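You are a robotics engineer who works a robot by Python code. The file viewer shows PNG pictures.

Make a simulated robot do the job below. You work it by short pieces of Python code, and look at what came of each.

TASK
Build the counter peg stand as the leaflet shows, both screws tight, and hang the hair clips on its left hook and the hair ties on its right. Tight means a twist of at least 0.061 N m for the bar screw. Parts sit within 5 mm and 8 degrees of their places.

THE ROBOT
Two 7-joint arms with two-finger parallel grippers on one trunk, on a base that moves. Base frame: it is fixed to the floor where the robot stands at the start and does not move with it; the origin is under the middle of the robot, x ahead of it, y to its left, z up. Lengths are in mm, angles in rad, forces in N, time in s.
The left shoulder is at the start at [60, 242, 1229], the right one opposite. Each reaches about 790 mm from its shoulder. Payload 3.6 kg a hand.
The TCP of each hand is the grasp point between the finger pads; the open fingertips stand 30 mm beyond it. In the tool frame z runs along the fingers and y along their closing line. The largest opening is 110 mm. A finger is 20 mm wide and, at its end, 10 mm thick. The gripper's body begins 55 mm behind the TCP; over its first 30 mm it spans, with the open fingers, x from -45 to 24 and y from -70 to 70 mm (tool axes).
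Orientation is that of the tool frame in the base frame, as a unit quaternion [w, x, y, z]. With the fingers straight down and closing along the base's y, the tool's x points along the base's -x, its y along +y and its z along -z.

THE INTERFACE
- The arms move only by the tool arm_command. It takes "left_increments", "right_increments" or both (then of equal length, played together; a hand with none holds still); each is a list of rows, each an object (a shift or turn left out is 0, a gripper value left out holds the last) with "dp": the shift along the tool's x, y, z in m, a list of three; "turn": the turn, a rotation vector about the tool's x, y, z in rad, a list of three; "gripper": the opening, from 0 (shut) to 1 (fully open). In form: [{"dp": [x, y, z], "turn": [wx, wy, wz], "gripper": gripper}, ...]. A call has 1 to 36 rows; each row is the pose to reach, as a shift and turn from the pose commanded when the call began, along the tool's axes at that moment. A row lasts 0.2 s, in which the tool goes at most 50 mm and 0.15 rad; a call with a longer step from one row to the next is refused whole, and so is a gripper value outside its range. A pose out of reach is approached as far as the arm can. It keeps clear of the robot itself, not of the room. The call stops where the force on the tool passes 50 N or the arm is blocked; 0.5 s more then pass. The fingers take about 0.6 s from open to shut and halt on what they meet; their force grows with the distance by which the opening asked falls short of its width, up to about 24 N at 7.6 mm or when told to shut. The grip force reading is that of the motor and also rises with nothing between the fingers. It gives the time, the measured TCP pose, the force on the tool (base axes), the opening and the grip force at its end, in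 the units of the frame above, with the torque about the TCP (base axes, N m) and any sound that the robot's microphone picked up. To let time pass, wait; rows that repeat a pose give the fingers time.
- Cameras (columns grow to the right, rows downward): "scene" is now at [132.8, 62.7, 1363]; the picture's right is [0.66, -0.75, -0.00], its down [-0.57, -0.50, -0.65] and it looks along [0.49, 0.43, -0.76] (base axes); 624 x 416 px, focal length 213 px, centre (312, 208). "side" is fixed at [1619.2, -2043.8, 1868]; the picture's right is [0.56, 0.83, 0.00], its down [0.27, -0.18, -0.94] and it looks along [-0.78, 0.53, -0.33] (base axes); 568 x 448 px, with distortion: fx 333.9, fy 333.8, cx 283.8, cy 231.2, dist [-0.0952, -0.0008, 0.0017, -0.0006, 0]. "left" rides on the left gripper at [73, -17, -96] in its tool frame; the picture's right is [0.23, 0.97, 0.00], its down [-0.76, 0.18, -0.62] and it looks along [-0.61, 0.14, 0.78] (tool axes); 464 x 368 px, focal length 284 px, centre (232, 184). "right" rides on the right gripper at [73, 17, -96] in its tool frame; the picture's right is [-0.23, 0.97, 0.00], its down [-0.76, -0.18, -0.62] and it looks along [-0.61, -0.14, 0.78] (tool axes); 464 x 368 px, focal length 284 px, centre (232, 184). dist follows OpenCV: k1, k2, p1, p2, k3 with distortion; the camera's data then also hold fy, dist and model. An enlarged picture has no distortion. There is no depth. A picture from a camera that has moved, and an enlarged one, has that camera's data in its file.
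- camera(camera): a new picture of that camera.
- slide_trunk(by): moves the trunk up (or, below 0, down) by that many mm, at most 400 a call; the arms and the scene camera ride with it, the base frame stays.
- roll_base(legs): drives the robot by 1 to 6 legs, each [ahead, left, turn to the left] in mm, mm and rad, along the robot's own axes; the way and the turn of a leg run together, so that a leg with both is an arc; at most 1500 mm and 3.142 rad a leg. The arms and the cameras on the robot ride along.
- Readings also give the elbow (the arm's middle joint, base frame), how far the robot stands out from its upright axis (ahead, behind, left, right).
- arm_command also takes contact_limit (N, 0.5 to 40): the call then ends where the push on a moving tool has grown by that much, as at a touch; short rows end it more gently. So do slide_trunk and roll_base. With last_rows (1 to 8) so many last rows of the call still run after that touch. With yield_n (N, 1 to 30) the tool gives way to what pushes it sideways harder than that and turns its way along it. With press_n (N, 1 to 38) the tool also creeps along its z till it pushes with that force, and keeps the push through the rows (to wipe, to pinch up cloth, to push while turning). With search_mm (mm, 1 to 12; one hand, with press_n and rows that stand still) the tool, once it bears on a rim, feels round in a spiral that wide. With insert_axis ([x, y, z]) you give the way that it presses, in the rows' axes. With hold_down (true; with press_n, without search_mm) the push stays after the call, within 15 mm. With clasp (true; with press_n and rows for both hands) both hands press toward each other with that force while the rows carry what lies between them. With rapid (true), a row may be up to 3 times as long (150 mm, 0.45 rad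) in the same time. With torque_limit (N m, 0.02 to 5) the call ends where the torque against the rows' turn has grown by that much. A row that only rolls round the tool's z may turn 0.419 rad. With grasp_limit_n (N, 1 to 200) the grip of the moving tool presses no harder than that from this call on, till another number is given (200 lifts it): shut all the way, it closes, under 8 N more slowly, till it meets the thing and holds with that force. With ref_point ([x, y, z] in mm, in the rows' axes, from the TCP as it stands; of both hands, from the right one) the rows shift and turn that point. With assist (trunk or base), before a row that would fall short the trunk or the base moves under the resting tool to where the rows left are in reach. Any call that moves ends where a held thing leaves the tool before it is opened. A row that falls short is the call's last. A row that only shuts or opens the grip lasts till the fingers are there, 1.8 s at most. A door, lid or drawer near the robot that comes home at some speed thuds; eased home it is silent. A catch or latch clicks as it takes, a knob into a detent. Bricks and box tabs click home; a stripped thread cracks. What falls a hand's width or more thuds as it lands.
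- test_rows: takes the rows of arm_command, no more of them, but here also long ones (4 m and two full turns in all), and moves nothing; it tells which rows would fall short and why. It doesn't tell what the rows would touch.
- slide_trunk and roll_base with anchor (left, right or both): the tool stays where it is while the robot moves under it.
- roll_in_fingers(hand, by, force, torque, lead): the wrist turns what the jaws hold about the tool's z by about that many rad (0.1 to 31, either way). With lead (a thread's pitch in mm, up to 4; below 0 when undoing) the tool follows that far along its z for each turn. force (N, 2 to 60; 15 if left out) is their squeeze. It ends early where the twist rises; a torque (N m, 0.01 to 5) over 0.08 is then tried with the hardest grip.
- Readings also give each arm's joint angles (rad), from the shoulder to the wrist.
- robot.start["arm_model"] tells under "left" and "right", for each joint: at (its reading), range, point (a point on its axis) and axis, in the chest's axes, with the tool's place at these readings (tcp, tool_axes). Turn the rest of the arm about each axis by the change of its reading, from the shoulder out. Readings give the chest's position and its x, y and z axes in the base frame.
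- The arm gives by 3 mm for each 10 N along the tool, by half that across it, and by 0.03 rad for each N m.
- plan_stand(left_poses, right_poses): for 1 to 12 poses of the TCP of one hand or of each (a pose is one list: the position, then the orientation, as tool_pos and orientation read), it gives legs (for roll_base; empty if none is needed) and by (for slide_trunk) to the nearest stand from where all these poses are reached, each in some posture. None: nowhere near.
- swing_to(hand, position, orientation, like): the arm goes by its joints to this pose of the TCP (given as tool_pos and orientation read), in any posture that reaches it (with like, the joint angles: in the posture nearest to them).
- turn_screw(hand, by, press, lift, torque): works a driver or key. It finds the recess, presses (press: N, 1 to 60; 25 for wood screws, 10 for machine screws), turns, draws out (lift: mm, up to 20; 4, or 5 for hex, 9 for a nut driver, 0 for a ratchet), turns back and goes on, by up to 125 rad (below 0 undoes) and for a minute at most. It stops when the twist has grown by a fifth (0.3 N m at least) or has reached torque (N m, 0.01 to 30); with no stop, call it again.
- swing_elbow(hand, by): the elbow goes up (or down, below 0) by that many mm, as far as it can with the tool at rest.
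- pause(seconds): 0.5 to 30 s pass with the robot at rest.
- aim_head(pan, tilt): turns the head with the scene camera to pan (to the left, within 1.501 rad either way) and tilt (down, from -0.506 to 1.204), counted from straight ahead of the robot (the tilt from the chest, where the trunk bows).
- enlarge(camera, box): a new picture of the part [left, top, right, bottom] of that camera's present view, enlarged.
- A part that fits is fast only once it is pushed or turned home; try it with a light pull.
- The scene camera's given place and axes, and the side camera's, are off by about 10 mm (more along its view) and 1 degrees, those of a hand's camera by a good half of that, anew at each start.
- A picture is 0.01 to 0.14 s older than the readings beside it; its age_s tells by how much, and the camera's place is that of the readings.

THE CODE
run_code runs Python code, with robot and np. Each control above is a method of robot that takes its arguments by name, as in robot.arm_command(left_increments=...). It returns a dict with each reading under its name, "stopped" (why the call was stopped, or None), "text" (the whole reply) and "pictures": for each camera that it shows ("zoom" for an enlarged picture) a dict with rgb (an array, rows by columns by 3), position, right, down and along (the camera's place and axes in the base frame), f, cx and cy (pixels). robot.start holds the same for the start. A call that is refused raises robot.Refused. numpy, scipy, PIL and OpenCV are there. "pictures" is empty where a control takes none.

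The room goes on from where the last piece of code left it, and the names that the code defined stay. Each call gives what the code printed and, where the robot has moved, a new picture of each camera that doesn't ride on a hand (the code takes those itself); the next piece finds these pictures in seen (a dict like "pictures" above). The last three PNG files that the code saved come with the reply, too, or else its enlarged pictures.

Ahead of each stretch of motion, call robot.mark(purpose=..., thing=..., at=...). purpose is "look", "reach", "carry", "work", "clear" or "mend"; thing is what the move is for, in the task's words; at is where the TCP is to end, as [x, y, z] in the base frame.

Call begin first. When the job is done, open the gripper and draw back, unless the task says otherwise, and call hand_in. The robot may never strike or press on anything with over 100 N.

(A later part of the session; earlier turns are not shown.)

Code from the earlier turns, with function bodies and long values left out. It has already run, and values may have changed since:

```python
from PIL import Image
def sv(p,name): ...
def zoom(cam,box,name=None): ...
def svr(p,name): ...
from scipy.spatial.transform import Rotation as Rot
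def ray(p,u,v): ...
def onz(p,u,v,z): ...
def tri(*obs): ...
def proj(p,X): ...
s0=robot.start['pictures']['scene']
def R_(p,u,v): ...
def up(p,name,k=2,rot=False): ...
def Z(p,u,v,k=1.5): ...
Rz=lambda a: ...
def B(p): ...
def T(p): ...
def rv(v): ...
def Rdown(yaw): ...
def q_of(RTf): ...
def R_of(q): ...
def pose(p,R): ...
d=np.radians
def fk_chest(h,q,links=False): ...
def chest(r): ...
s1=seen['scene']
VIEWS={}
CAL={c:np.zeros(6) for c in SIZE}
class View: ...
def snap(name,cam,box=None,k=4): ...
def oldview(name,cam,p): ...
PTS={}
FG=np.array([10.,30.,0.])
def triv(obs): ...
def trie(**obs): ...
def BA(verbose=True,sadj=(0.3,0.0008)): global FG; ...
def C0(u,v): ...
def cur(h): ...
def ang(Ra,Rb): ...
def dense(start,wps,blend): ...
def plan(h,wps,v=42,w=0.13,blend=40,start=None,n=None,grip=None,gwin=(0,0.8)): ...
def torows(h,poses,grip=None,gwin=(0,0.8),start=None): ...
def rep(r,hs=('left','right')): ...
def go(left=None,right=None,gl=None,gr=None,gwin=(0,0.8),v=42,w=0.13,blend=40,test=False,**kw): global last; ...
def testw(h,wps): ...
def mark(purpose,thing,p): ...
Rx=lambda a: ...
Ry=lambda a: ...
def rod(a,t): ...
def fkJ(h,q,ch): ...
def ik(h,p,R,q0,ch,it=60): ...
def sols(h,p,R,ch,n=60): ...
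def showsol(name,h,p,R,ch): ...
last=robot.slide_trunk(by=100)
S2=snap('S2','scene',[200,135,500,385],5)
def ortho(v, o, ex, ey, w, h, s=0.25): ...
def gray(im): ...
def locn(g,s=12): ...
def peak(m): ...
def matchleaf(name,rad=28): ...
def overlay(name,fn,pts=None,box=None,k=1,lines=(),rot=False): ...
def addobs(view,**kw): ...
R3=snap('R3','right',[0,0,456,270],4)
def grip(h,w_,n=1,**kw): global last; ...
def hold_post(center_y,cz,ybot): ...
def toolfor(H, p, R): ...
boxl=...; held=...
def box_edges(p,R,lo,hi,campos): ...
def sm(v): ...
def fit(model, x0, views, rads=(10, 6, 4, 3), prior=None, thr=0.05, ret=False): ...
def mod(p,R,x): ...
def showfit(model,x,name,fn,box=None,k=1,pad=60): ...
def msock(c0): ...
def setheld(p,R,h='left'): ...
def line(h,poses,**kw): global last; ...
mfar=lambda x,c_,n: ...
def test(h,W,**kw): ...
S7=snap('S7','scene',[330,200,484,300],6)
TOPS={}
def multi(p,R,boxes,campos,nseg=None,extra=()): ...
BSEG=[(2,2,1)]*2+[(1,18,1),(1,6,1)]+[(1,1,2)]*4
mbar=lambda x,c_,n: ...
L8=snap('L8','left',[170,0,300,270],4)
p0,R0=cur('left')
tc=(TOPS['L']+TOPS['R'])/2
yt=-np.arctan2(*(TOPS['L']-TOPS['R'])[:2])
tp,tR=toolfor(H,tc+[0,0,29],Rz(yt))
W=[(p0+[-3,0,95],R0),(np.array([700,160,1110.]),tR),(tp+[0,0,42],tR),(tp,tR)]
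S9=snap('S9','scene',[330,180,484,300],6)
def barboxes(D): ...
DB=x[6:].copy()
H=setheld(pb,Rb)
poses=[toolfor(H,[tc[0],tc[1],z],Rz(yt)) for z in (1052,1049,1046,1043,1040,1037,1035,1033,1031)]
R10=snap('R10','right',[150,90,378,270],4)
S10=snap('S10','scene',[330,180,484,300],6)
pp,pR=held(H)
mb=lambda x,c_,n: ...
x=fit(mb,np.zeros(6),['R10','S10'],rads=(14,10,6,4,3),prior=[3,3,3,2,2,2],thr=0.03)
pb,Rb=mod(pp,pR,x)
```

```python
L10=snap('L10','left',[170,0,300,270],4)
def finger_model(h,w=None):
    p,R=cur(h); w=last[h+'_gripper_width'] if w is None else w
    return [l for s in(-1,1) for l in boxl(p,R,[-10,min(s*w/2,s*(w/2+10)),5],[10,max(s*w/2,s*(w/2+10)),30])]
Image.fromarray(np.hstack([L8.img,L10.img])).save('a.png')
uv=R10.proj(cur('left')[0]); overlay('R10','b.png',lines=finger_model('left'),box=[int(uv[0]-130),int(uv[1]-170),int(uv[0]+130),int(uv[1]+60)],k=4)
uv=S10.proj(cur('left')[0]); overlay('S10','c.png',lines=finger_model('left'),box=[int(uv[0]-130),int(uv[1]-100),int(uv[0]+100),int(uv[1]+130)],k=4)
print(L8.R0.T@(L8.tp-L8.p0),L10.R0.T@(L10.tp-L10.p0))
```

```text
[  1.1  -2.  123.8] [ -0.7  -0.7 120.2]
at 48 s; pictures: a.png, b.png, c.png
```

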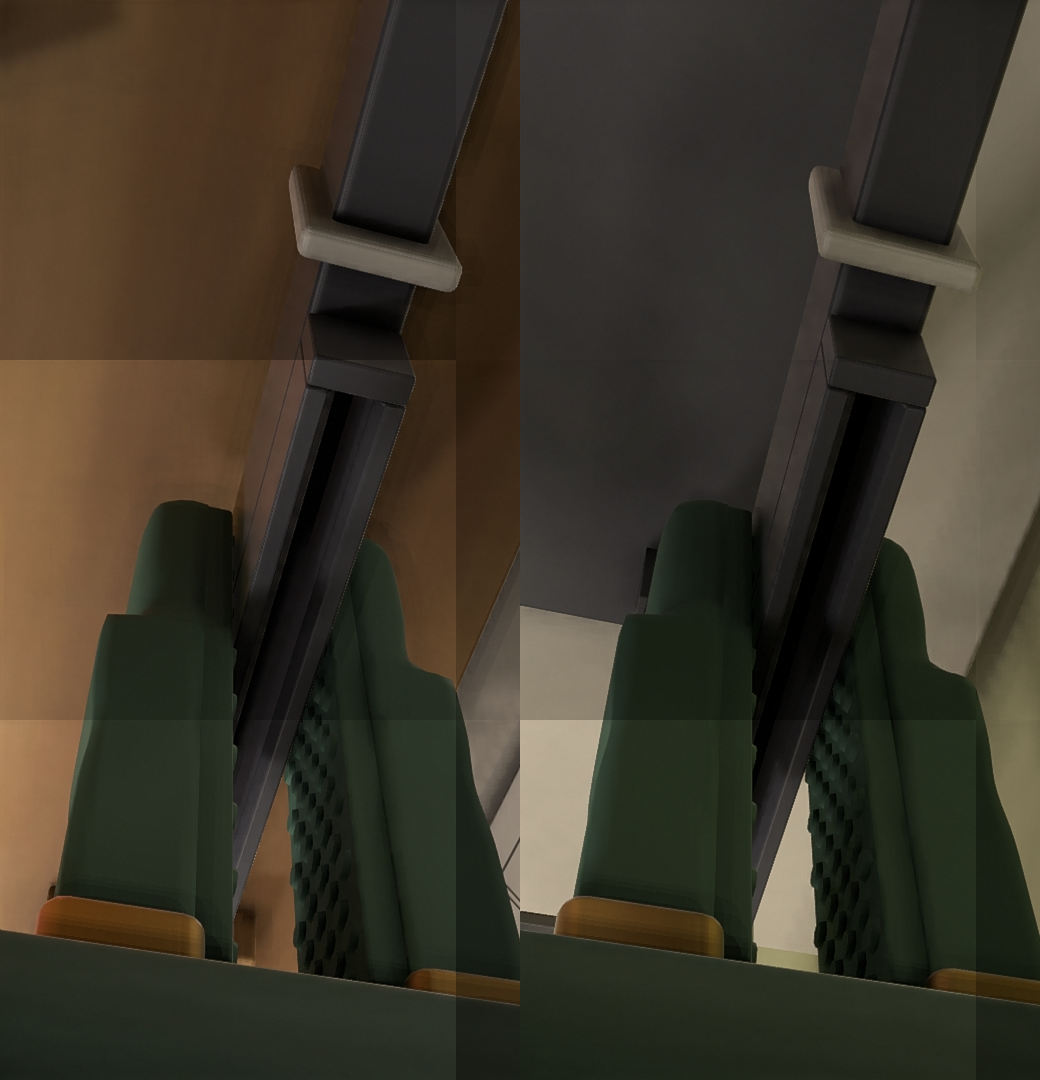

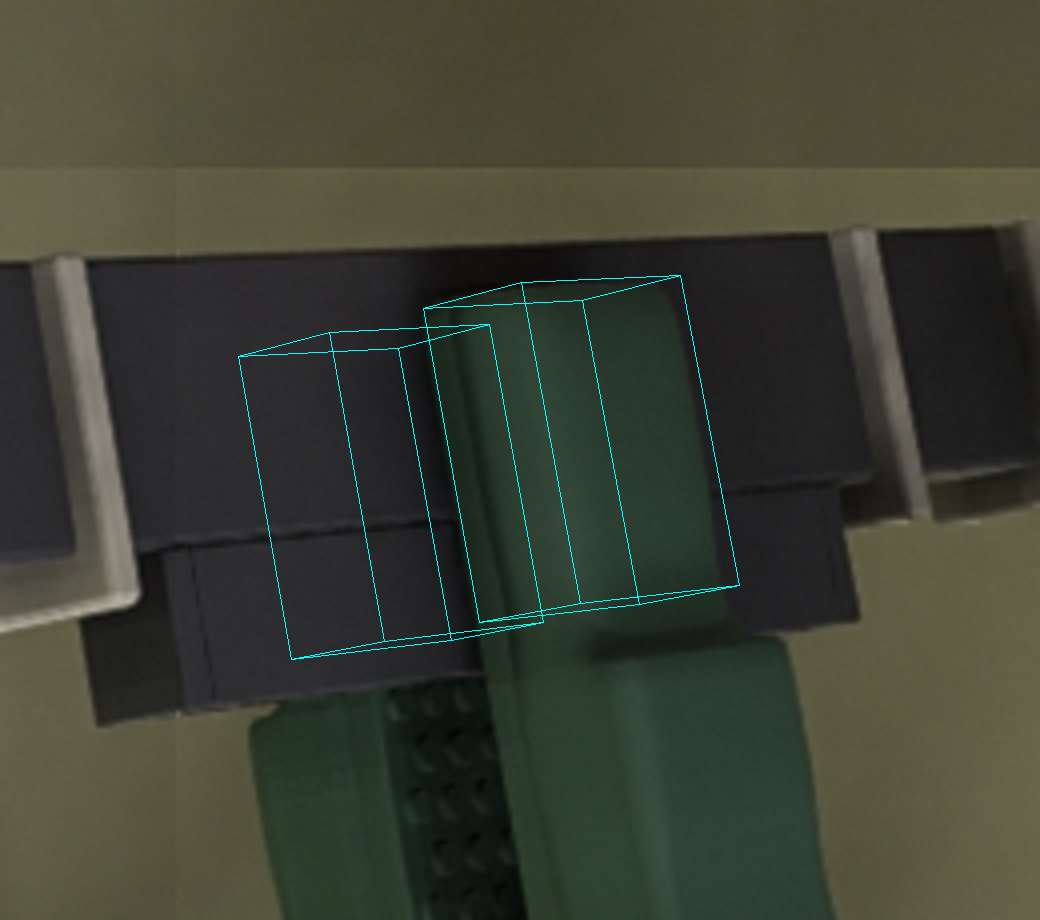

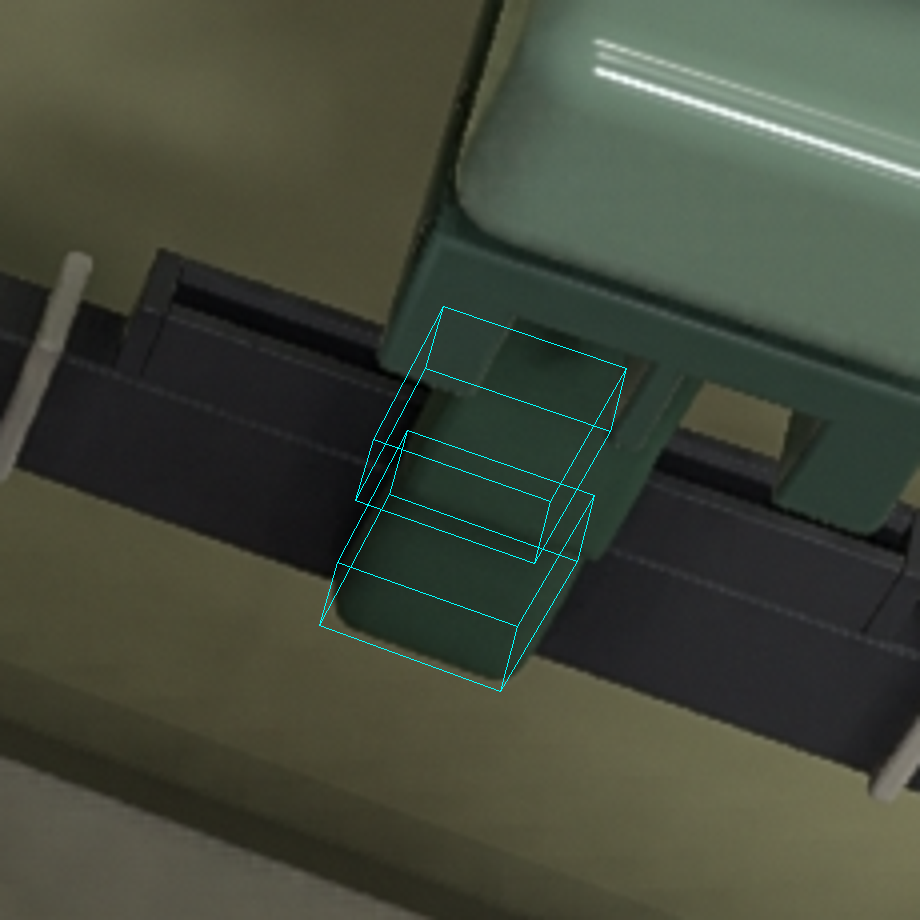

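```python
for n,v in VIEWS.items():
    if hasattr(v,'tp'): print(n,v.tR.T@(v.p0-v.tp),np.round(v.tR.T@v.R0,3)[:,2].tolist(),np.round(v.tR.T@v.R0,3)[:,0].tolist(),v.adj[:3])
for i in range(2):
    r=robot.camera(camera='left'); print(r['text'],r['pictures']['left']['position'])
print(last['left_tool_pos'],last['left_orientation'])
```

```text
L1 [ 73.  -16.6 -95.1] [-0.607, 0.138, 0.783] [0.225, 0.974, 0.003] [ 0.3 -0.   0. ]
R1 [ 73.   17.8 -97.4] [-0.608, -0.142, 0.781] [-0.227, 0.974, 0.0] [0.2 0.2 0.4]
L2 [ 72.6 -16.1 -95. ] [-0.608, 0.144, 0.781] [0.228, 0.974, -0.002] [-0.1  0.  -0.1]
R2 [ 72.4  15.9 -97.2] [-0.608, -0.142, 0.781] [-0.226, 0.974, 0.001] [ 0.2 -0.2 -0.8]
L3 [ 73.4 -16.3 -96.7] [-0.605, 0.143, 0.783] [0.229, 0.973, -0.001] [-0.3  0.   0.4]
R3 [ 72.1  17.9 -95.9] [-0.606, -0.143, 0.782] [-0.227, 0.974, 0.002] [-0.2 -0.  -0.1]
L4 [ 73.7 -17.3 -96.7] [-0.608, 0.144, 0.781] [0.228, 0.974, -0.002] [ 0.1 -0.3 -0. ]
R4 [ 72.1  18.  -95.9] [-0.606, -0.143, 0.782] [-0.226, 0.974, 0.002] [0. 0. 0.]
L5 [ 73.3 -16.4 -93. ] [-0.607, 0.14, 0.782] [0.226, 0.974, 0.001] [-0.1  0.5 -0.1]
R5 [ 72.   18.1 -95.9] [-0.606, -0.143, 0.783] [-0.227, 0.974, 0.003] [0. 0. 0.]
R6 [ 72.1  18.  -95.9] [-0.606, -0.143, 0.782] [-0.226, 0.974, 0.002] [0. 0. 0.]
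L7 [ 73.1 -17.9 -96.6] [-0.608, 0.142, 0.781] [0.226, 0.974, -0.001] [0. 0. 0.]
R7 [ 72.1  18.  -95.9] [-0.606, -0.143, 0.782] [-0.226, 0.974, 0.003] [0. 0. 0.]
L8 [ 73.3 -18.  -98.1] [-0.607, 0.14, 0.782] [0.229, 0.973, 0.003] [0. 0. 0.]
R9 [ 72.1  17.9 -95.9] [-0.606, -0.142, 0.782] [-0.226, 0.974, 0.002] [0. 0. 0.]
R10 [ 72.1  17.9 -95.9] [-0.606, -0.142, 0.782] [-0.226, 0.974, 0.002] [0. 0. 0.]
L10 [ 72.8 -16.  -94.4] [-0.608, 0.14, 0.781] [0.225, 0.974, 0.001] [0. 0. 0.]
taken [ 702.6  348.1 1143.8]
taken [ 702.6  348.1 1143.8]
[747.8, 289.4, 1049.1] [-0.002, 0.536, 0.844, 0.001]
at 48 s; pictures: none, as the robot has not moved
```

```python
HR={}
for h in('left','right'):
    HR[h]=Rot.from_matrix([v.tR.T@v.R0 for v in VIEWS.values() if hasattr(v,'tp') and v.cam==h]).mean().as_matrix()
print(HR['left'].round(4).tolist(),HR['right'].round(4).tolist())
Mx=np.diag([1,-1,1.]); HR['left']=Rot.from_matrix([HR['left'],HR['left'],Mx@HR['right']@np.diag([-1,1,1.])]).mean().as_matrix(); HR['right']=Mx@HR['left']@np.diag([-1,1,1.])
HP={'left':np.array([73,-17,-96.]),'right':np.array([73,17,-96.])}
def tool_of(v):
    R=v.R0@HR[v.cam].T; return v.p0-R@HP[v.cam],R
for v in VIEWS.values():
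    if v.cam in HR: v.tp,v.tR=tool_of(v)
def cur(h):
    p=robot.camera(camera=h)['pictures'][h]; return tool_of(View(h,p,None,1,0,0))
_snap=snap
def snap(name,cam,box=None,k=4):
    v=_snap(name,cam,box,k)
    if cam in HR: v.tp,v.tR=tool_of(v)
    return v
addobs('L7',scN=(257,763),scF=(447,795),barR=(812,934))
for n in('L5','L7'): matchleaf(n)
BA(False,sadj=(1.0,0.002))
for n,v in VIEWS.items():
    if np.any(v.adj): print(n,v.adj[:3],np.degrees(v.adj[3:]).round(2).tolist())
print(CAL,FG)
BA(True,sadj=(0.2,0.0004))
```

```text
[[0.227, -0.7613, -0.6074], [0.9739, 0.1776, 0.1414], [0.0003, -0.6236, 0.7817]] [[-0.2262, -0.7621, -0.6066], [0.9741, -0.1757, -0.1426], [0.0021, -0.6231, 0.7821]]
L5 4 leaflet matches
L7 6 leaflet matches
S1 [ 0.1 -0.1 -0.5] [-0.03, 0.01, 0.01]
L1 [ 0.7 -0.1  0.1] [-0.01, 0.06, -0.03]
R1 [ 0.9 -0.1  0.6] [-0.01, 0.01, 0.01]
z1 [-0.  -0.2  0.1] [0.01, 0.0, -0.04]
z2 [-0.4 -0.1  0.2] [0.01, 0.01, 0.04]
z3 [ 0.2  0.1 -0. ] [0.01, -0.01, 0.04]
c0 [ 0.6  0.2 -0. ] [-0.04, 0.07, -0.07]
pl0 [ 0. -0.  0.] [0.0, 0.01, 0.0]
pr0 [-0.7 -0.1  0. ] [0.01, -0.06, -0.02]
S2 [0.2 0.1 0. ] [0.01, -0.02, -0.03]
L2 [ 0.3 -0.1  0.1] [0.03, 0.01, 0.05]
R2 [ 0.8 -0.5 -1.2] [0.08, 0.04, 0.04]
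L3 [-0.3  0.4  0.8] [-0.01, -0.07, -0.02]
R3 [-0.7 -0.5 -0.5] [-0.0, 0.0, -0.04]
L4 [0.1 0.5 0.2] [-0.02, -0.01, 0.03]
L5 [-0.1  1.6 -1.2] [-0.04, 0.05, 0.04]
L7 [-0.1 -0.3 -0.2] [0.01, -0.01, -0.01]
{'scene': array([  5.5,  -9.4, -33.3,   0. ,  -0. ,   0. ]), 'left': array([-3. , -0.2, -8.7, -0. ,  0. ,  0. ]), 'right': array([ 0.3,  0.7, -0.7,  0. , -0. ,  0. ]), 'side': array([0., 0., 0., 0., 0., 0.])} [ 9.6 29.5  1. ]
L1 rms 0.24 []
L2 rms 0.35 []
L3 rms 0.76 [('lfBR', [-1.9, 4.4])]
L4 rms 0.62 []
L5 rms 0.58 []
L7 rms 0.24 []
R1 rms 0.63 []
R2 rms 0.88 []
R3 rms 0.97 [('sR_FR', [3.6, -1.7])]
S1 rms 0.62 [('lfiBR', [-1.3, 2.7]), ('sR_FR', [2.7, 0.4]), ('sR_FL', [2.6, -0.6])]
S2 rms 0.24 []
c0 rms 0.61 []
pl0 rms 0.14 []
pr0 rms 1.70 []
z1 rms 0.28 []
z2 rms 0.74 []
z3 rms 0.43 []
scene [  6.2 -10.2 -35.9] [0.53, -0.73, 1.36] sd [0.8 0.9 0.6]
left [ -3.    0.7 -10.4] [-0.45, 0.59, 0.28] sd [0.2 0.4 0.5]
right [ 0.6  1.9 -2.1] [0.48, -0.22, 0.16] sd [0.3 0.5 0.5]
FG [ 9.6 28.2  1.1]
lfBR [706.9 135.1 824.8] [0.3 0.4 0.7]
lfBL [719.6 557.  825.3] [0.5 0.8 1.1]
lfTR [ 857.5  130.7 1085.5] [0.5 0.4 0.7]
lfiBR [709.9 144.1 831.7] [0.3 0.4 0.7]
barR [652.6 286.9 863.6] [0.2 0.3 0.6]
barL [660.  527.7 862.5] [0.5 1.  1.4]
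trBR [688.4 151.5 828.4] [0.4 0.4 0.9]
trBL [701.4 553.3 825.1] [0.9 2.2 3. ]
trFR [498.6 155.7 829.1] [0.6 0.5 1.7]
bFL [697.1  65.4 826.4] [0.3 0.4 0.6]
bFR [ 688.  -214.3  830.4] [0.5 0.6 1.2]
sL_BL [813.6  53.9 857.8] [0.4 0.4 0.8]
sL_BR [813.   29.1 857.9] [0.4 0.4 0.8]
sL_FR [790.3  30.4 857.1] [0.4 0.4 0.8]
sL_FL [790.   54.7 858.4] [0.4 0.4 0.8]
sR_BL [ 805.7 -187.   858.2] [0.4 0.4 0.6]
sR_BR [ 805.  -211.5  858.1] [0.4 0.4 0.6]
sR_FR [ 781.7 -211.2  857.8] [0.5 0.5 0.7]
sR_FL [ 782.6 -185.9  857.2] [0.4 0.4 0.6]
key1 [ 807.2 -242.5  822.7] [0.5 0.4 0.6]
key2 [ 843.7 -332.3  825.2] [1.2 1.2 1.8]
tBR [ 895.5 -380.7  820.5] [1.5 1.5 2. ]
scN [527.8 300.8 848. ] [0.2 0.3 0.6]
scF [567.8 299.6 848.2] [0.2 0.3 0.6]
holdFR [ 509.  -217.2  824.6] [0.8 0.9 2.2]
tiehole [619.8 -70.1 962. ] [0.3 0.5 0.5]
pnFR [540.9 249.1 855.1] [0.2 0.4 1. ]
pnBR [556.3 248.6 853.7] [0.3 0.4 1. ]
pfFR [604.5 257.  844.5] [0.2 0.3 0.9]
pfBR [620.  256.6 844.9] [0.3 0.3 1. ]
pfBL [626.6 455.7 845.4] [0.5 0.8 1.5]
pfFL [611.1 455.1 846.1] [1.3 1.8 2.4]
pnBL [562.5 450.2 851.2] [1.1 1.8 2.3]
pnFL [547.7 448.2 852.3] [1.  1.7 2.3]
at 48 s; pictures: none, as the robot has not moved
```

```python
OFF=dict(L1=[73,-16.6,-95.1],R1=[73,17.8,-97.4],L2=[72.6,-16.1,-95],R2=[72.4,15.9,-97.2],L3=[73.4,-16.3,-96.7],R3=[72.1,17.9,-95.9],L4=[73.7,-17.3,-96.7],L5=[73.3,-16.4,-93],L7=[73.1,-17.9,-96.6],L8=[73.3,-18,-98.1],L10=[72.8,-16,-94.4])
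for n in('R4','R5','R6','R7','R9','R10'): OFF[n]=OFF['R3']
for n,o in OFF.items():
    v=VIEWS[n]; v.p0=v.p0+0.5*v.tR@(HP[v.cam]-o); v.tp,v.tR=tool_of(v)
def cur(h):
    p=robot.camera(camera=h)['pictures'][h]; a_,R=tool_of(View(h,p,None,1,0,0)); return (a_+T(last[h+'_tool_pos']))/2,R
def snap(name,cam,box=None,k=4):
    v=_snap(name,cam,box,k)
    if cam in HR:
        a_,R=tool_of(v); v.p0=v.p0+0.5*(T(last[cam+'_tool_pos'])-a_); v.tp,v.tR=tool_of(v)
        if 'R3' in VIEWS and cam=='right' and np.linalg.norm(v.p0-R3.p0)<0.5: v.adj=R3.adj.copy()
    if cam=='scene' and np.linalg.norm(v.p0-S2.p0)<0.5: v.adj=S2.adj.copy()
    return v
BA(False,sadj=(1.0,0.002))
for n,v in VIEWS.items():
    if np.any(v.adj) and n[0] in 'LRS': print(n,v.adj[:3],np.degrees(v.adj[3:]).round(2).tolist())
BA(False,sadj=(0.45,0.0007)); print(CAL,FG,{k:PTS[k] for k in('scN','scF','barR')})
print(S2.p0,S7.p0,S9.p0,S10.p0)
sv_=oldview('sc10','scene',seen['scene']); sv0=oldview('sc0','scene',s0); sv1=oldview('sc1','scene',s1)
print('rail corner',trie(sc10=(478,101),sc1=(509,36),sc0=(419,7)))
print('peg root',sv_.plane(577,95,895,0),'rail top',sv_.plane(506,50,900,0))
o,dv=sv_.ray(616,141); print([ (o+dv*(xx-o[0])/dv[0]).round(0) for xx in(600,650,700,750)])
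up(seen['scene'],'a.png',1.5)
```

```text
S1 [ 0.1 -0.1 -0.5] [-0.03, 0.0, 0.01]
L1 [ 0.7 -0.3  0.3] [-0.01, 0.06, -0.03]
R1 [1.1 0.1 0.3] [-0.02, 0.02, 0.01]
S2 [ 0.2  0.1 -0. ] [0.01, -0.02, -0.03]
L2 [ 0.4 -0.2  0.4] [0.03, 0.01, 0.05]
R2 [ 0.4 -0.2 -1.1] [0.06, 0.02, 0.03]
L3 [-0.2  0.7  0.4] [-0.02, -0.05, -0.02]
R3 [-0.5 -0.6 -0.5] [0.0, 0.01, -0.03]
L4 [ 0.1  0.7 -0.2] [-0.03, -0.01, 0.03]
L5 [ 0.2  0.9 -0.2] [-0.02, 0.06, 0.04]
L7 [-0.4 -0.1 -0.6] [0.0, -0.04, -0.01]
{'scene': array([  6.3,  -9.6, -35. ,   0. ,  -0. ,   0. ]), 'left': array([-3. ,  0.3, -9.6, -0. ,  0. ,  0. ]), 'right': array([ 0.5,  1.3, -1.8,  0. , -0. ,  0. ]), 'side': array([0., 0., 0., 0., 0., 0.])} [ 9.6 28.7  1.1] {'scN': array([527.9, 300.5, 847.4]), 'scF': array([567.9, 299.3, 847.6]), 'barR': array([652.7, 286.8, 862.8])}
[ 383.3   15.9 1465.2] [ 381.    16.  1472.3] [ 381.5   15.7 1472.1] [ 381.1   15.8 1472.1]
rail corner (array([ 910. ,  -93.5, 1317. ]), [1.3, 2.9, 1.9])
peg root [ 895.  -220.6 1352.5] rail top [ 900.   -93.4 1403. ]
[array([ 600., -137., 1411.]), array([ 650., -167., 1391.]), array([ 700., -198., 1371.]), array([ 750., -228., 1350.])]
at 48 s; pictures: a.png
```

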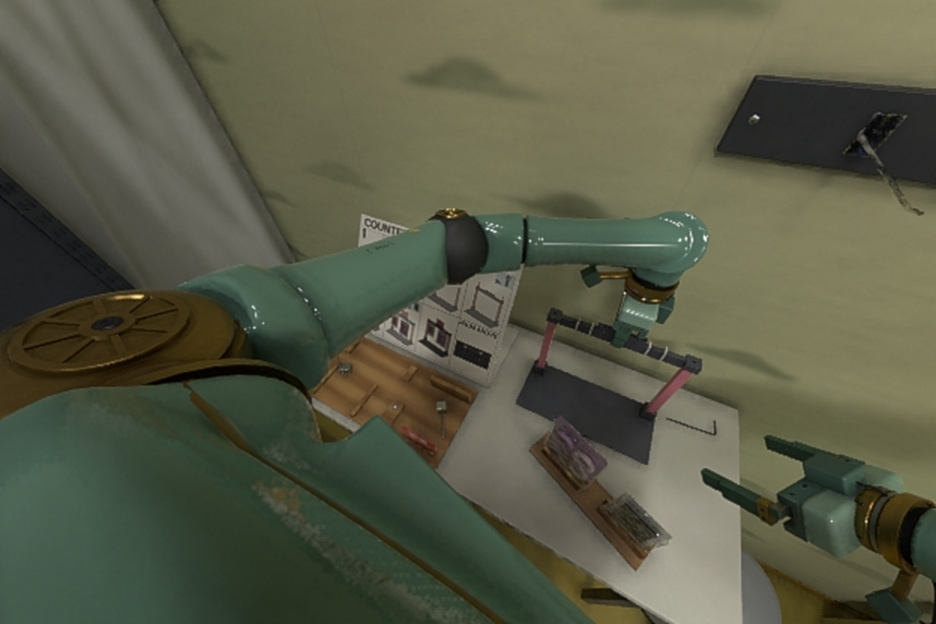

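```python
SP=snap('SP','scene',[380,40,624,220],4); SD=zoom('side',[450,180,540,255]); sd=oldview('SD','side',SD)
ch=chest(last); P=fkJ('left',np.array(last['left_joint angles']),ch)[3]; print(P.round(0).tolist())
wc=cur('left')[0]+[0,0,190]
circ=lambda c_,r_,a_,b_:[(c_+r_*(np.cos(t)*np.array(a_)+np.sin(t)*np.array(b_)),c_+r_*(np.cos(t+.3)*np.array(a_)+np.sin(t+.3)*np.array(b_))) for t in np.arange(0,6.28,.3)]
p_,R_s=SP.pose(); dv=(wc-p_)/np.linalg.norm(wc-p_); a_=np.cross(dv,[0,0,1]); a_/=np.linalg.norm(a_); b_=np.cross(dv,a_)
overlay('SP','a.png',pts={'wrist':wc},lines=circ(wc,50,a_,b_))
overlay('SD','b.png',pts={'wrist':wc,'tcp':cur('left')[0],'R':TOPS['R'],'L':TOPS['L'],'railc':[910,-93.5,1317]},k=2)
Image.fromarray(s1['rgb'][20:110,500:624]).resize((992,720),Image.BICUBIC).save('c.png')
```

```text
[[345.0, 139.0, 1339.0], [362.0, 205.0, 1339.0], [451.0, 205.0, 1310.0], [661.0, 176.0, 1248.0], [722.0, 102.0, 1239.0], [798.0, -78.0, 1240.0], [798.0, -78.0, 1185.0]]
at 48 s; pictures: a.png, b.png, c.png
```

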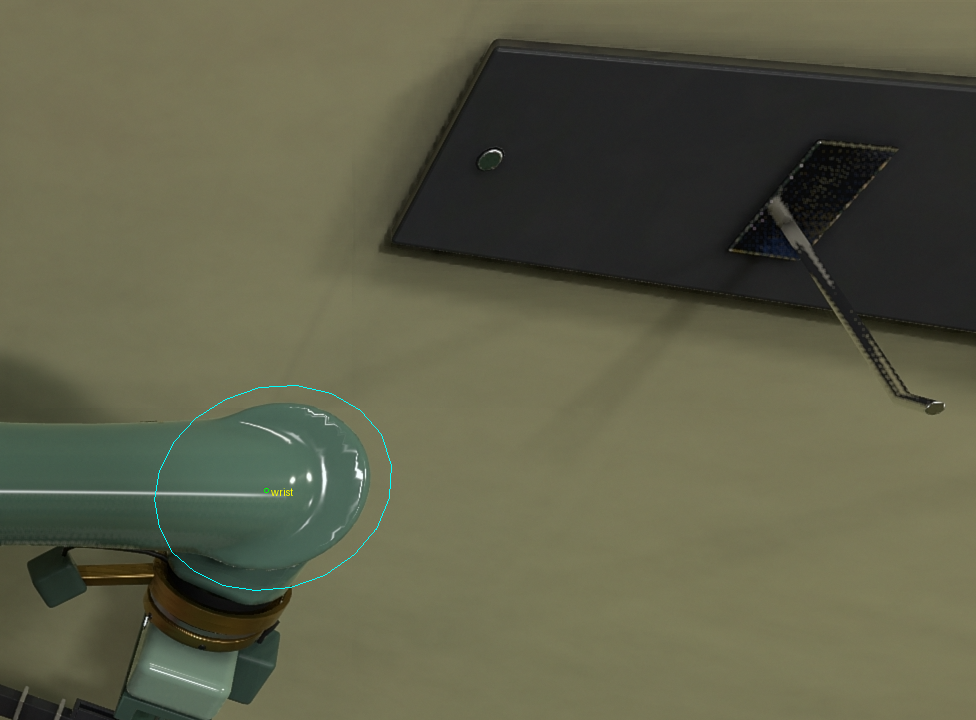

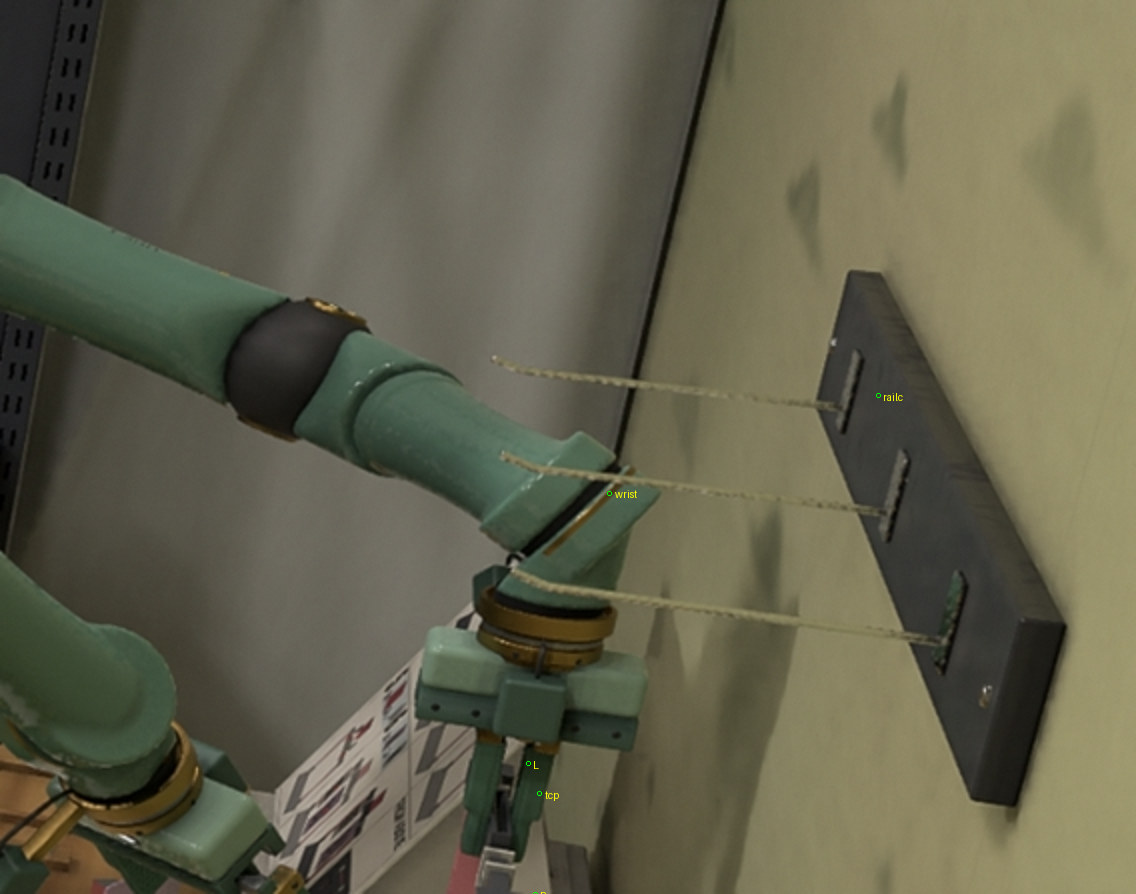

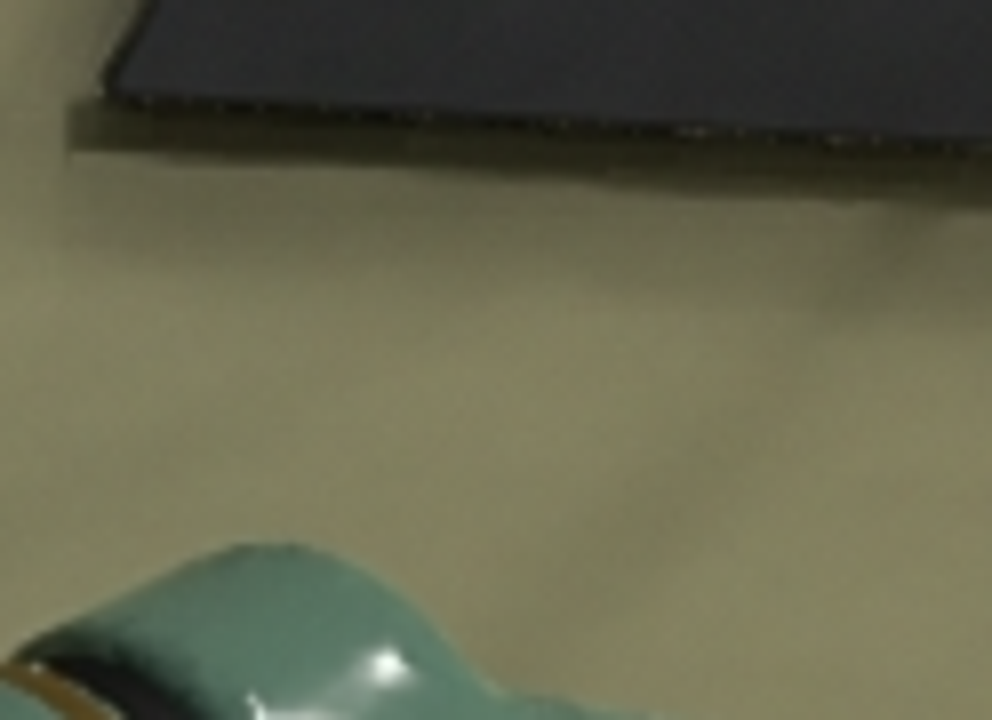

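```python
p0,R0=cur('left')
Rs=Rdown(d(-90)); pre=PTS['scF']+[0,0,25.5+22]
mark('clear','bar',p0+[0,0,50])
grip('left',24)
W=[(p0+[0,3,55],R0),(np.array([670,150,1075.]),Rs),(pre+[0,0,50],Rs),(pre,Rs)]
mark('reach','first screw',pre)
go(left=W,blend=45)
L11=snap('L11','left',[0,0,456,270],4); R11=snap('R11','right',[150,90,378,270],4); S11=snap('S11','scene',[330,180,484,300],6)
overlay('L11','a.png',PTS)
pp,pR=pb,Rb
x=fit(mb,np.zeros(6),['R11','S11'],rads=(10,6,4,3),prior=[3,3,3,2,2,2],thr=0.03)
BARP,BARR=mod(pp,pR,x); HOLE={n:BARP+BARR@[0,120.2*s_,0] for s_,n in((1,'L'),(-1,'R'))}; print(HOLE)
overlay('S11','b.png',HOLE,k=1.5)
```

```text
t 48.5 stopped: None
left [ 797.9  -77.1 1047.8] F [-0.9 -1.   0.5] M [0.0, 0.01, 0.02] w 23.8 gf 0.0 q [1.295, 0.241, -1.353, 1.189, 1.862, -1.927, 0.188] elb [ 660.1  178.7 1247.8]
  > left joints allow a turn about the tool's z of: [3.142, -2.967]
t 52.1 stopped: None
left [570.9 302.5 897.2] F [-0.   0.1  0.2] M [0.01, -0.03, 0.01] w 23.8 gf 0.0 q [0.639, 1.449, -1.552, 2.14, 1.11, -1.038, -0.079] elb [ 472.5  496.  1281.3]
  > left joints allow a turn about the tool's z of: [2.967, -2.967]
  err [2.5 3.2 2.1] [-0.09, -0.07, -0.04]
fit [-0.07, 0.1, 0.22, -0.07, 0.82, -0.14] n [402, 390] med 0.42 inl 0.91
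{'L': array([ 802.5,   42.3, 1035.6]), 'R': array([ 795.2, -198. , 1035.9])}
at 52 s; pictures: scene, side, a.png, b.png
```

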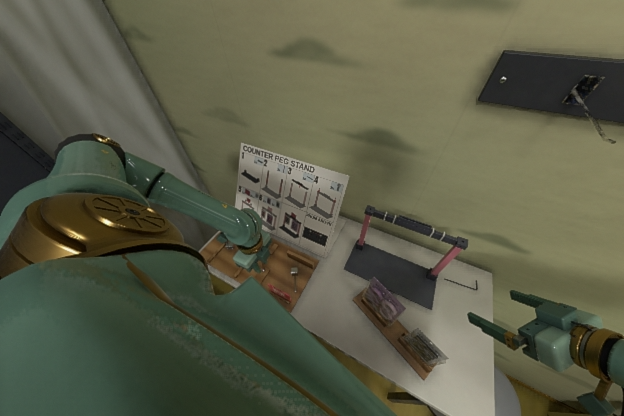

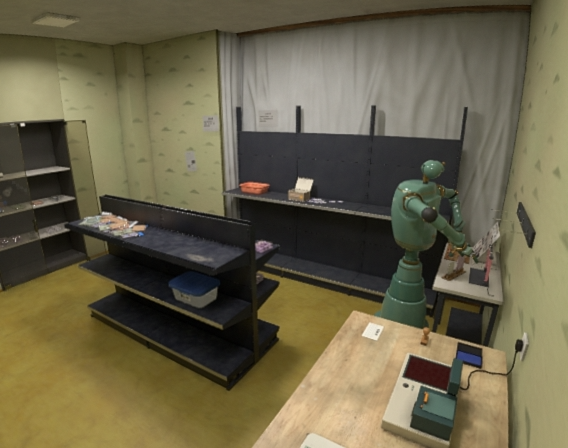

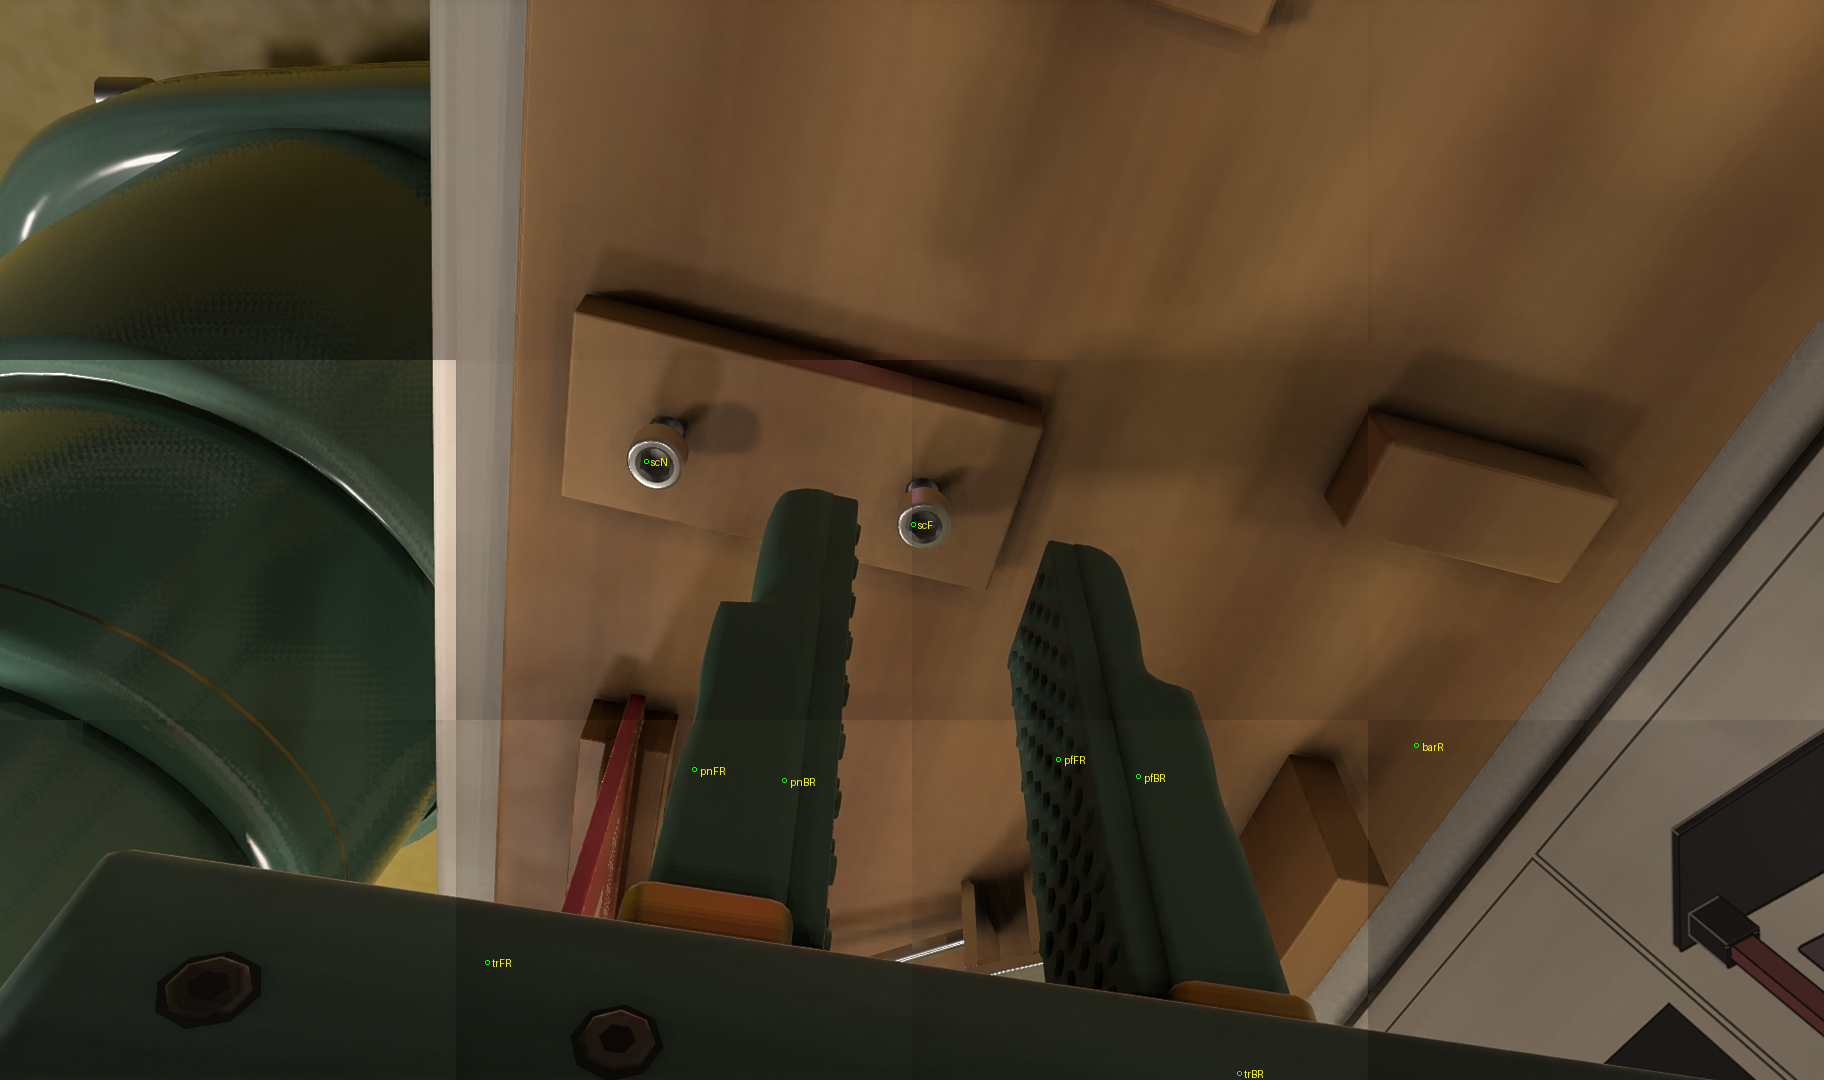

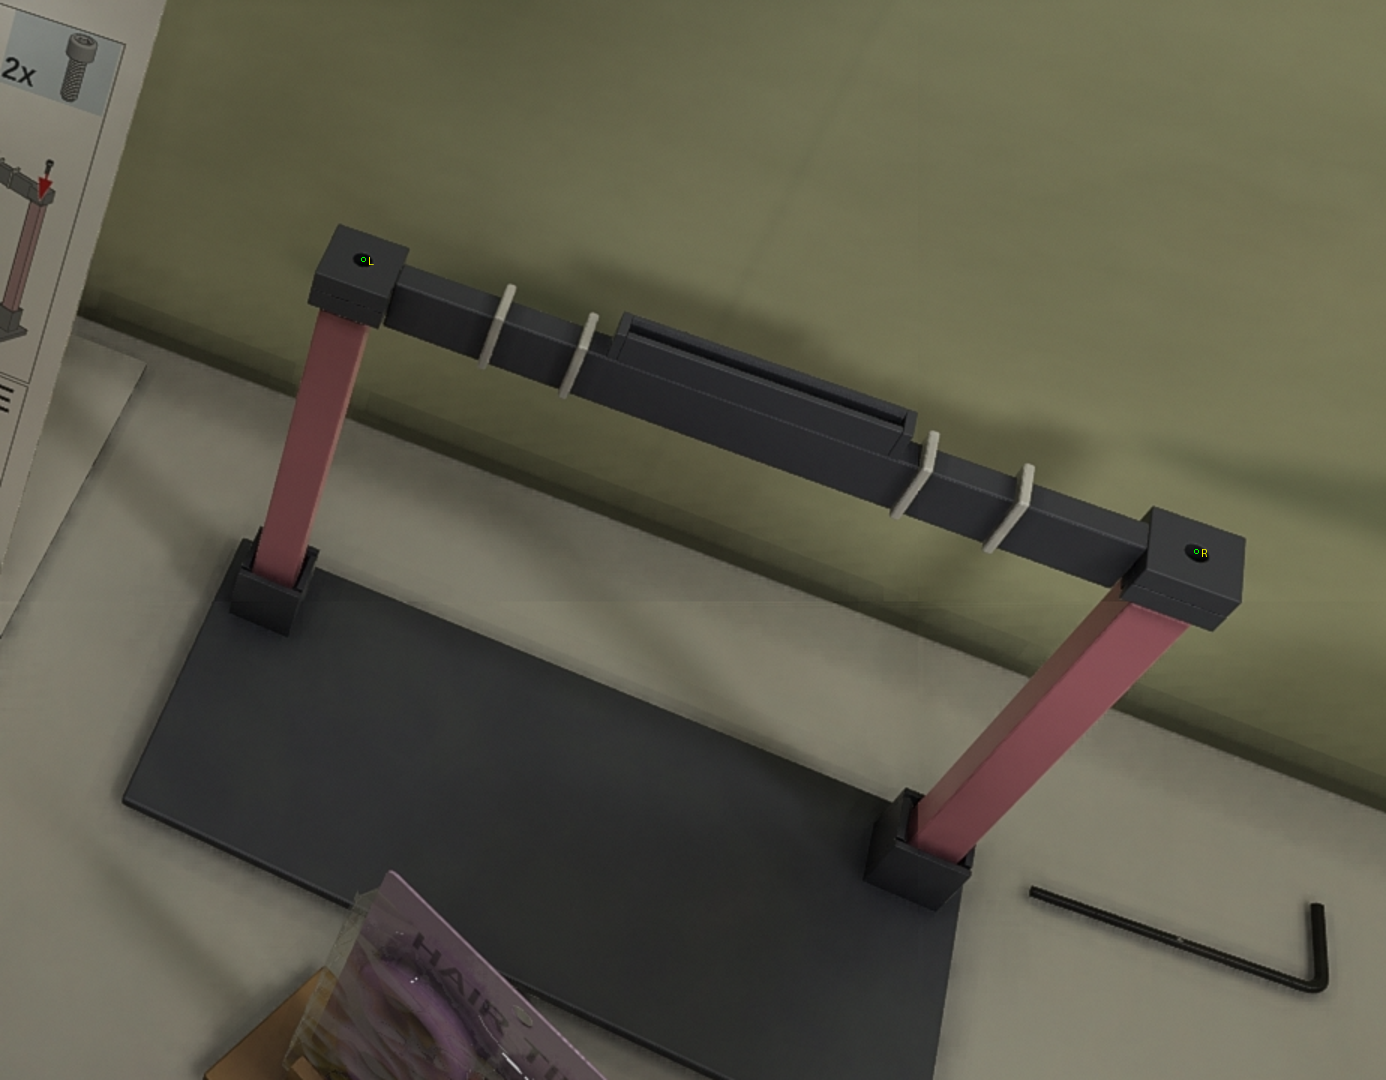

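```python
def circle(c_,R,r_,n=12):
    t=np.arange(n+1)*2*np.pi/n; rr=r_/(1-(2*np.pi/n)**2/12)
    P=[np.array(c_)+R@np.array([rr*np.cos(a_),rr*np.sin(a_),0]) for a_ in t]; return [(P[i],P[i+1],True) for i in range(n)]
blk=[L11.plane(*uv,836.5) for uv in((575,311),(1042,425),(988,589),(562,495))]; print(blk)
def mscr(x,c_,n,which=(0,1)):
    E=box_edges(x[7:10],Rz(d(-1.8)),[-x[10],-x[11],-x[12]],[x[10],x[11],0],c_)
    for i in which: E+=circle(x[3*i:3*i+3],np.eye(3),x[6])
    return E
x0=np.r_[PTS['scN'],PTS['scF'],4.1,547.8,300,836.5,35,15,7.5]
XS=fit(mscr,x0,['L3','L4','L5','L7','S1'],rads=(6,4,3),prior=np.r_[np.ones(6)*1.5,0.5,np.ones(6)*2])
def mshift(m,X,**kw): return lambda x,c_,n:[(a_+x[:3],b_+x[:3],v_) for a_,b_,v_ in m(X,c_-x[:3],n,**kw)]
sh=fit(mshift(mscr,XS),[1.3,0,0],['L11'],rads=(8,5,3),prior=[2,2,2])
showfit(mshift(mscr,XS),sh,'L11','a.png'); showfit(mscr,XS,'L5','b.png')
p0,R0=cur('left'); print('tool',p0,'true',p0-sh,'reading',T(last['left_tool_pos']))
```

```text
[array([514.7, 315.9, 836.5]), array([584.7, 314.3, 836.5]), array([584.3, 284.3, 836.5]), array([513.8, 286.1, 836.5])]
fit [527.76, 300.33, 847.43, 567.96, 299.1, 847.67, 3.69, 547.92, 299.88, 836.63, 34.92, 14.91, 7.72] n [76, 126, 224, 191, 54] med 0.43 inl 0.92
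fit [1.3, 0.46, 0.85] n [223] med 0.38 inl 0.98
tool [570.4 302.5 897.2] true [569.1 302.1 896.4] reading [570.9 302.5 897.2]
at 52 s; pictures: a.png, b.png
```

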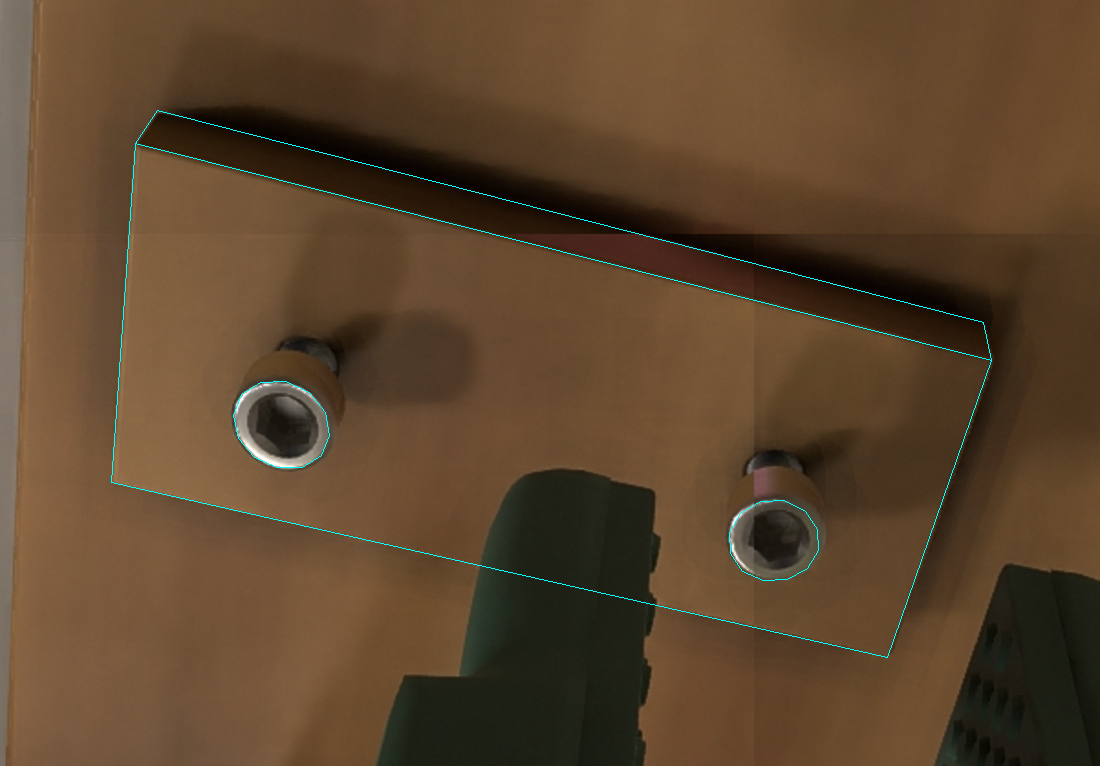

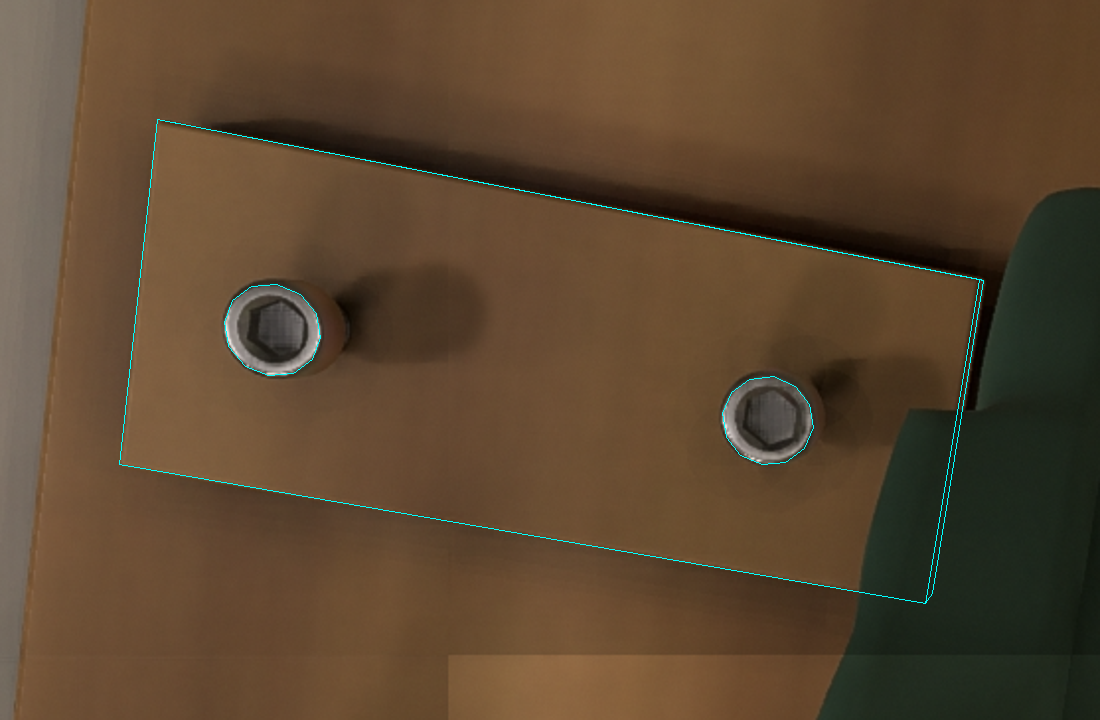

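```python
def shift(h,dp,R=None,n=None,grip_=None,v=18,**kw):
    # a short straight move by dp from where the hand is
    global last
    p0,R0=cur(h); W=[(p0+np.array(dp,float),R0 if R is None else R)]
    ps=plan(h,W,v=v,start=(p0,R0),n=n)
    last=robot.arm_command(**{h+'_increments':torows(h,ps,grip_,start=(p0,R0))},**kw); rep(last,[h]); return last
tgt=np.r_[XS[3:5],872.4]
mark('reach','first screw',tgt)
shift('left',tgt-(p0-sh),Rs,grip_=18,v=12)
L12=snap('L12','left',[100,20,328,200],4)
sh=fit(mshift(mscr,XS),[1,0,0],['L12'],rads=(12,8,5,3),prior=[2,2,2])
showfit(mshift(mscr,XS),sh,'L12','a.png')
p0,R0=cur('left'); print('true',p0-sh,'screw in tool',R0.T@(XS[3:6]+sh-p0))
```

```text
t 53.5 stopped: None
left [569.4 298.6 872.7] F [ 0.4 -0.1 -0.1] M [-0.02, 0.0, -0.03] w 17.7 gf 0.0 q [0.607, 1.389, -1.564, 2.072, 1.061, -1.0, -0.07] elb [ 481.9  488.  1267.1]
  > left joints allow a turn about the tool's z of: [2.967, -2.967]
fit [0.93, -0.06, 0.21] n [231] med 0.29 inl 0.92
true [568.3 299.3 872.4] screw in tool [-0.1 -0.3 24.8]
at 53 s; pictures: scene, side, a.png
```

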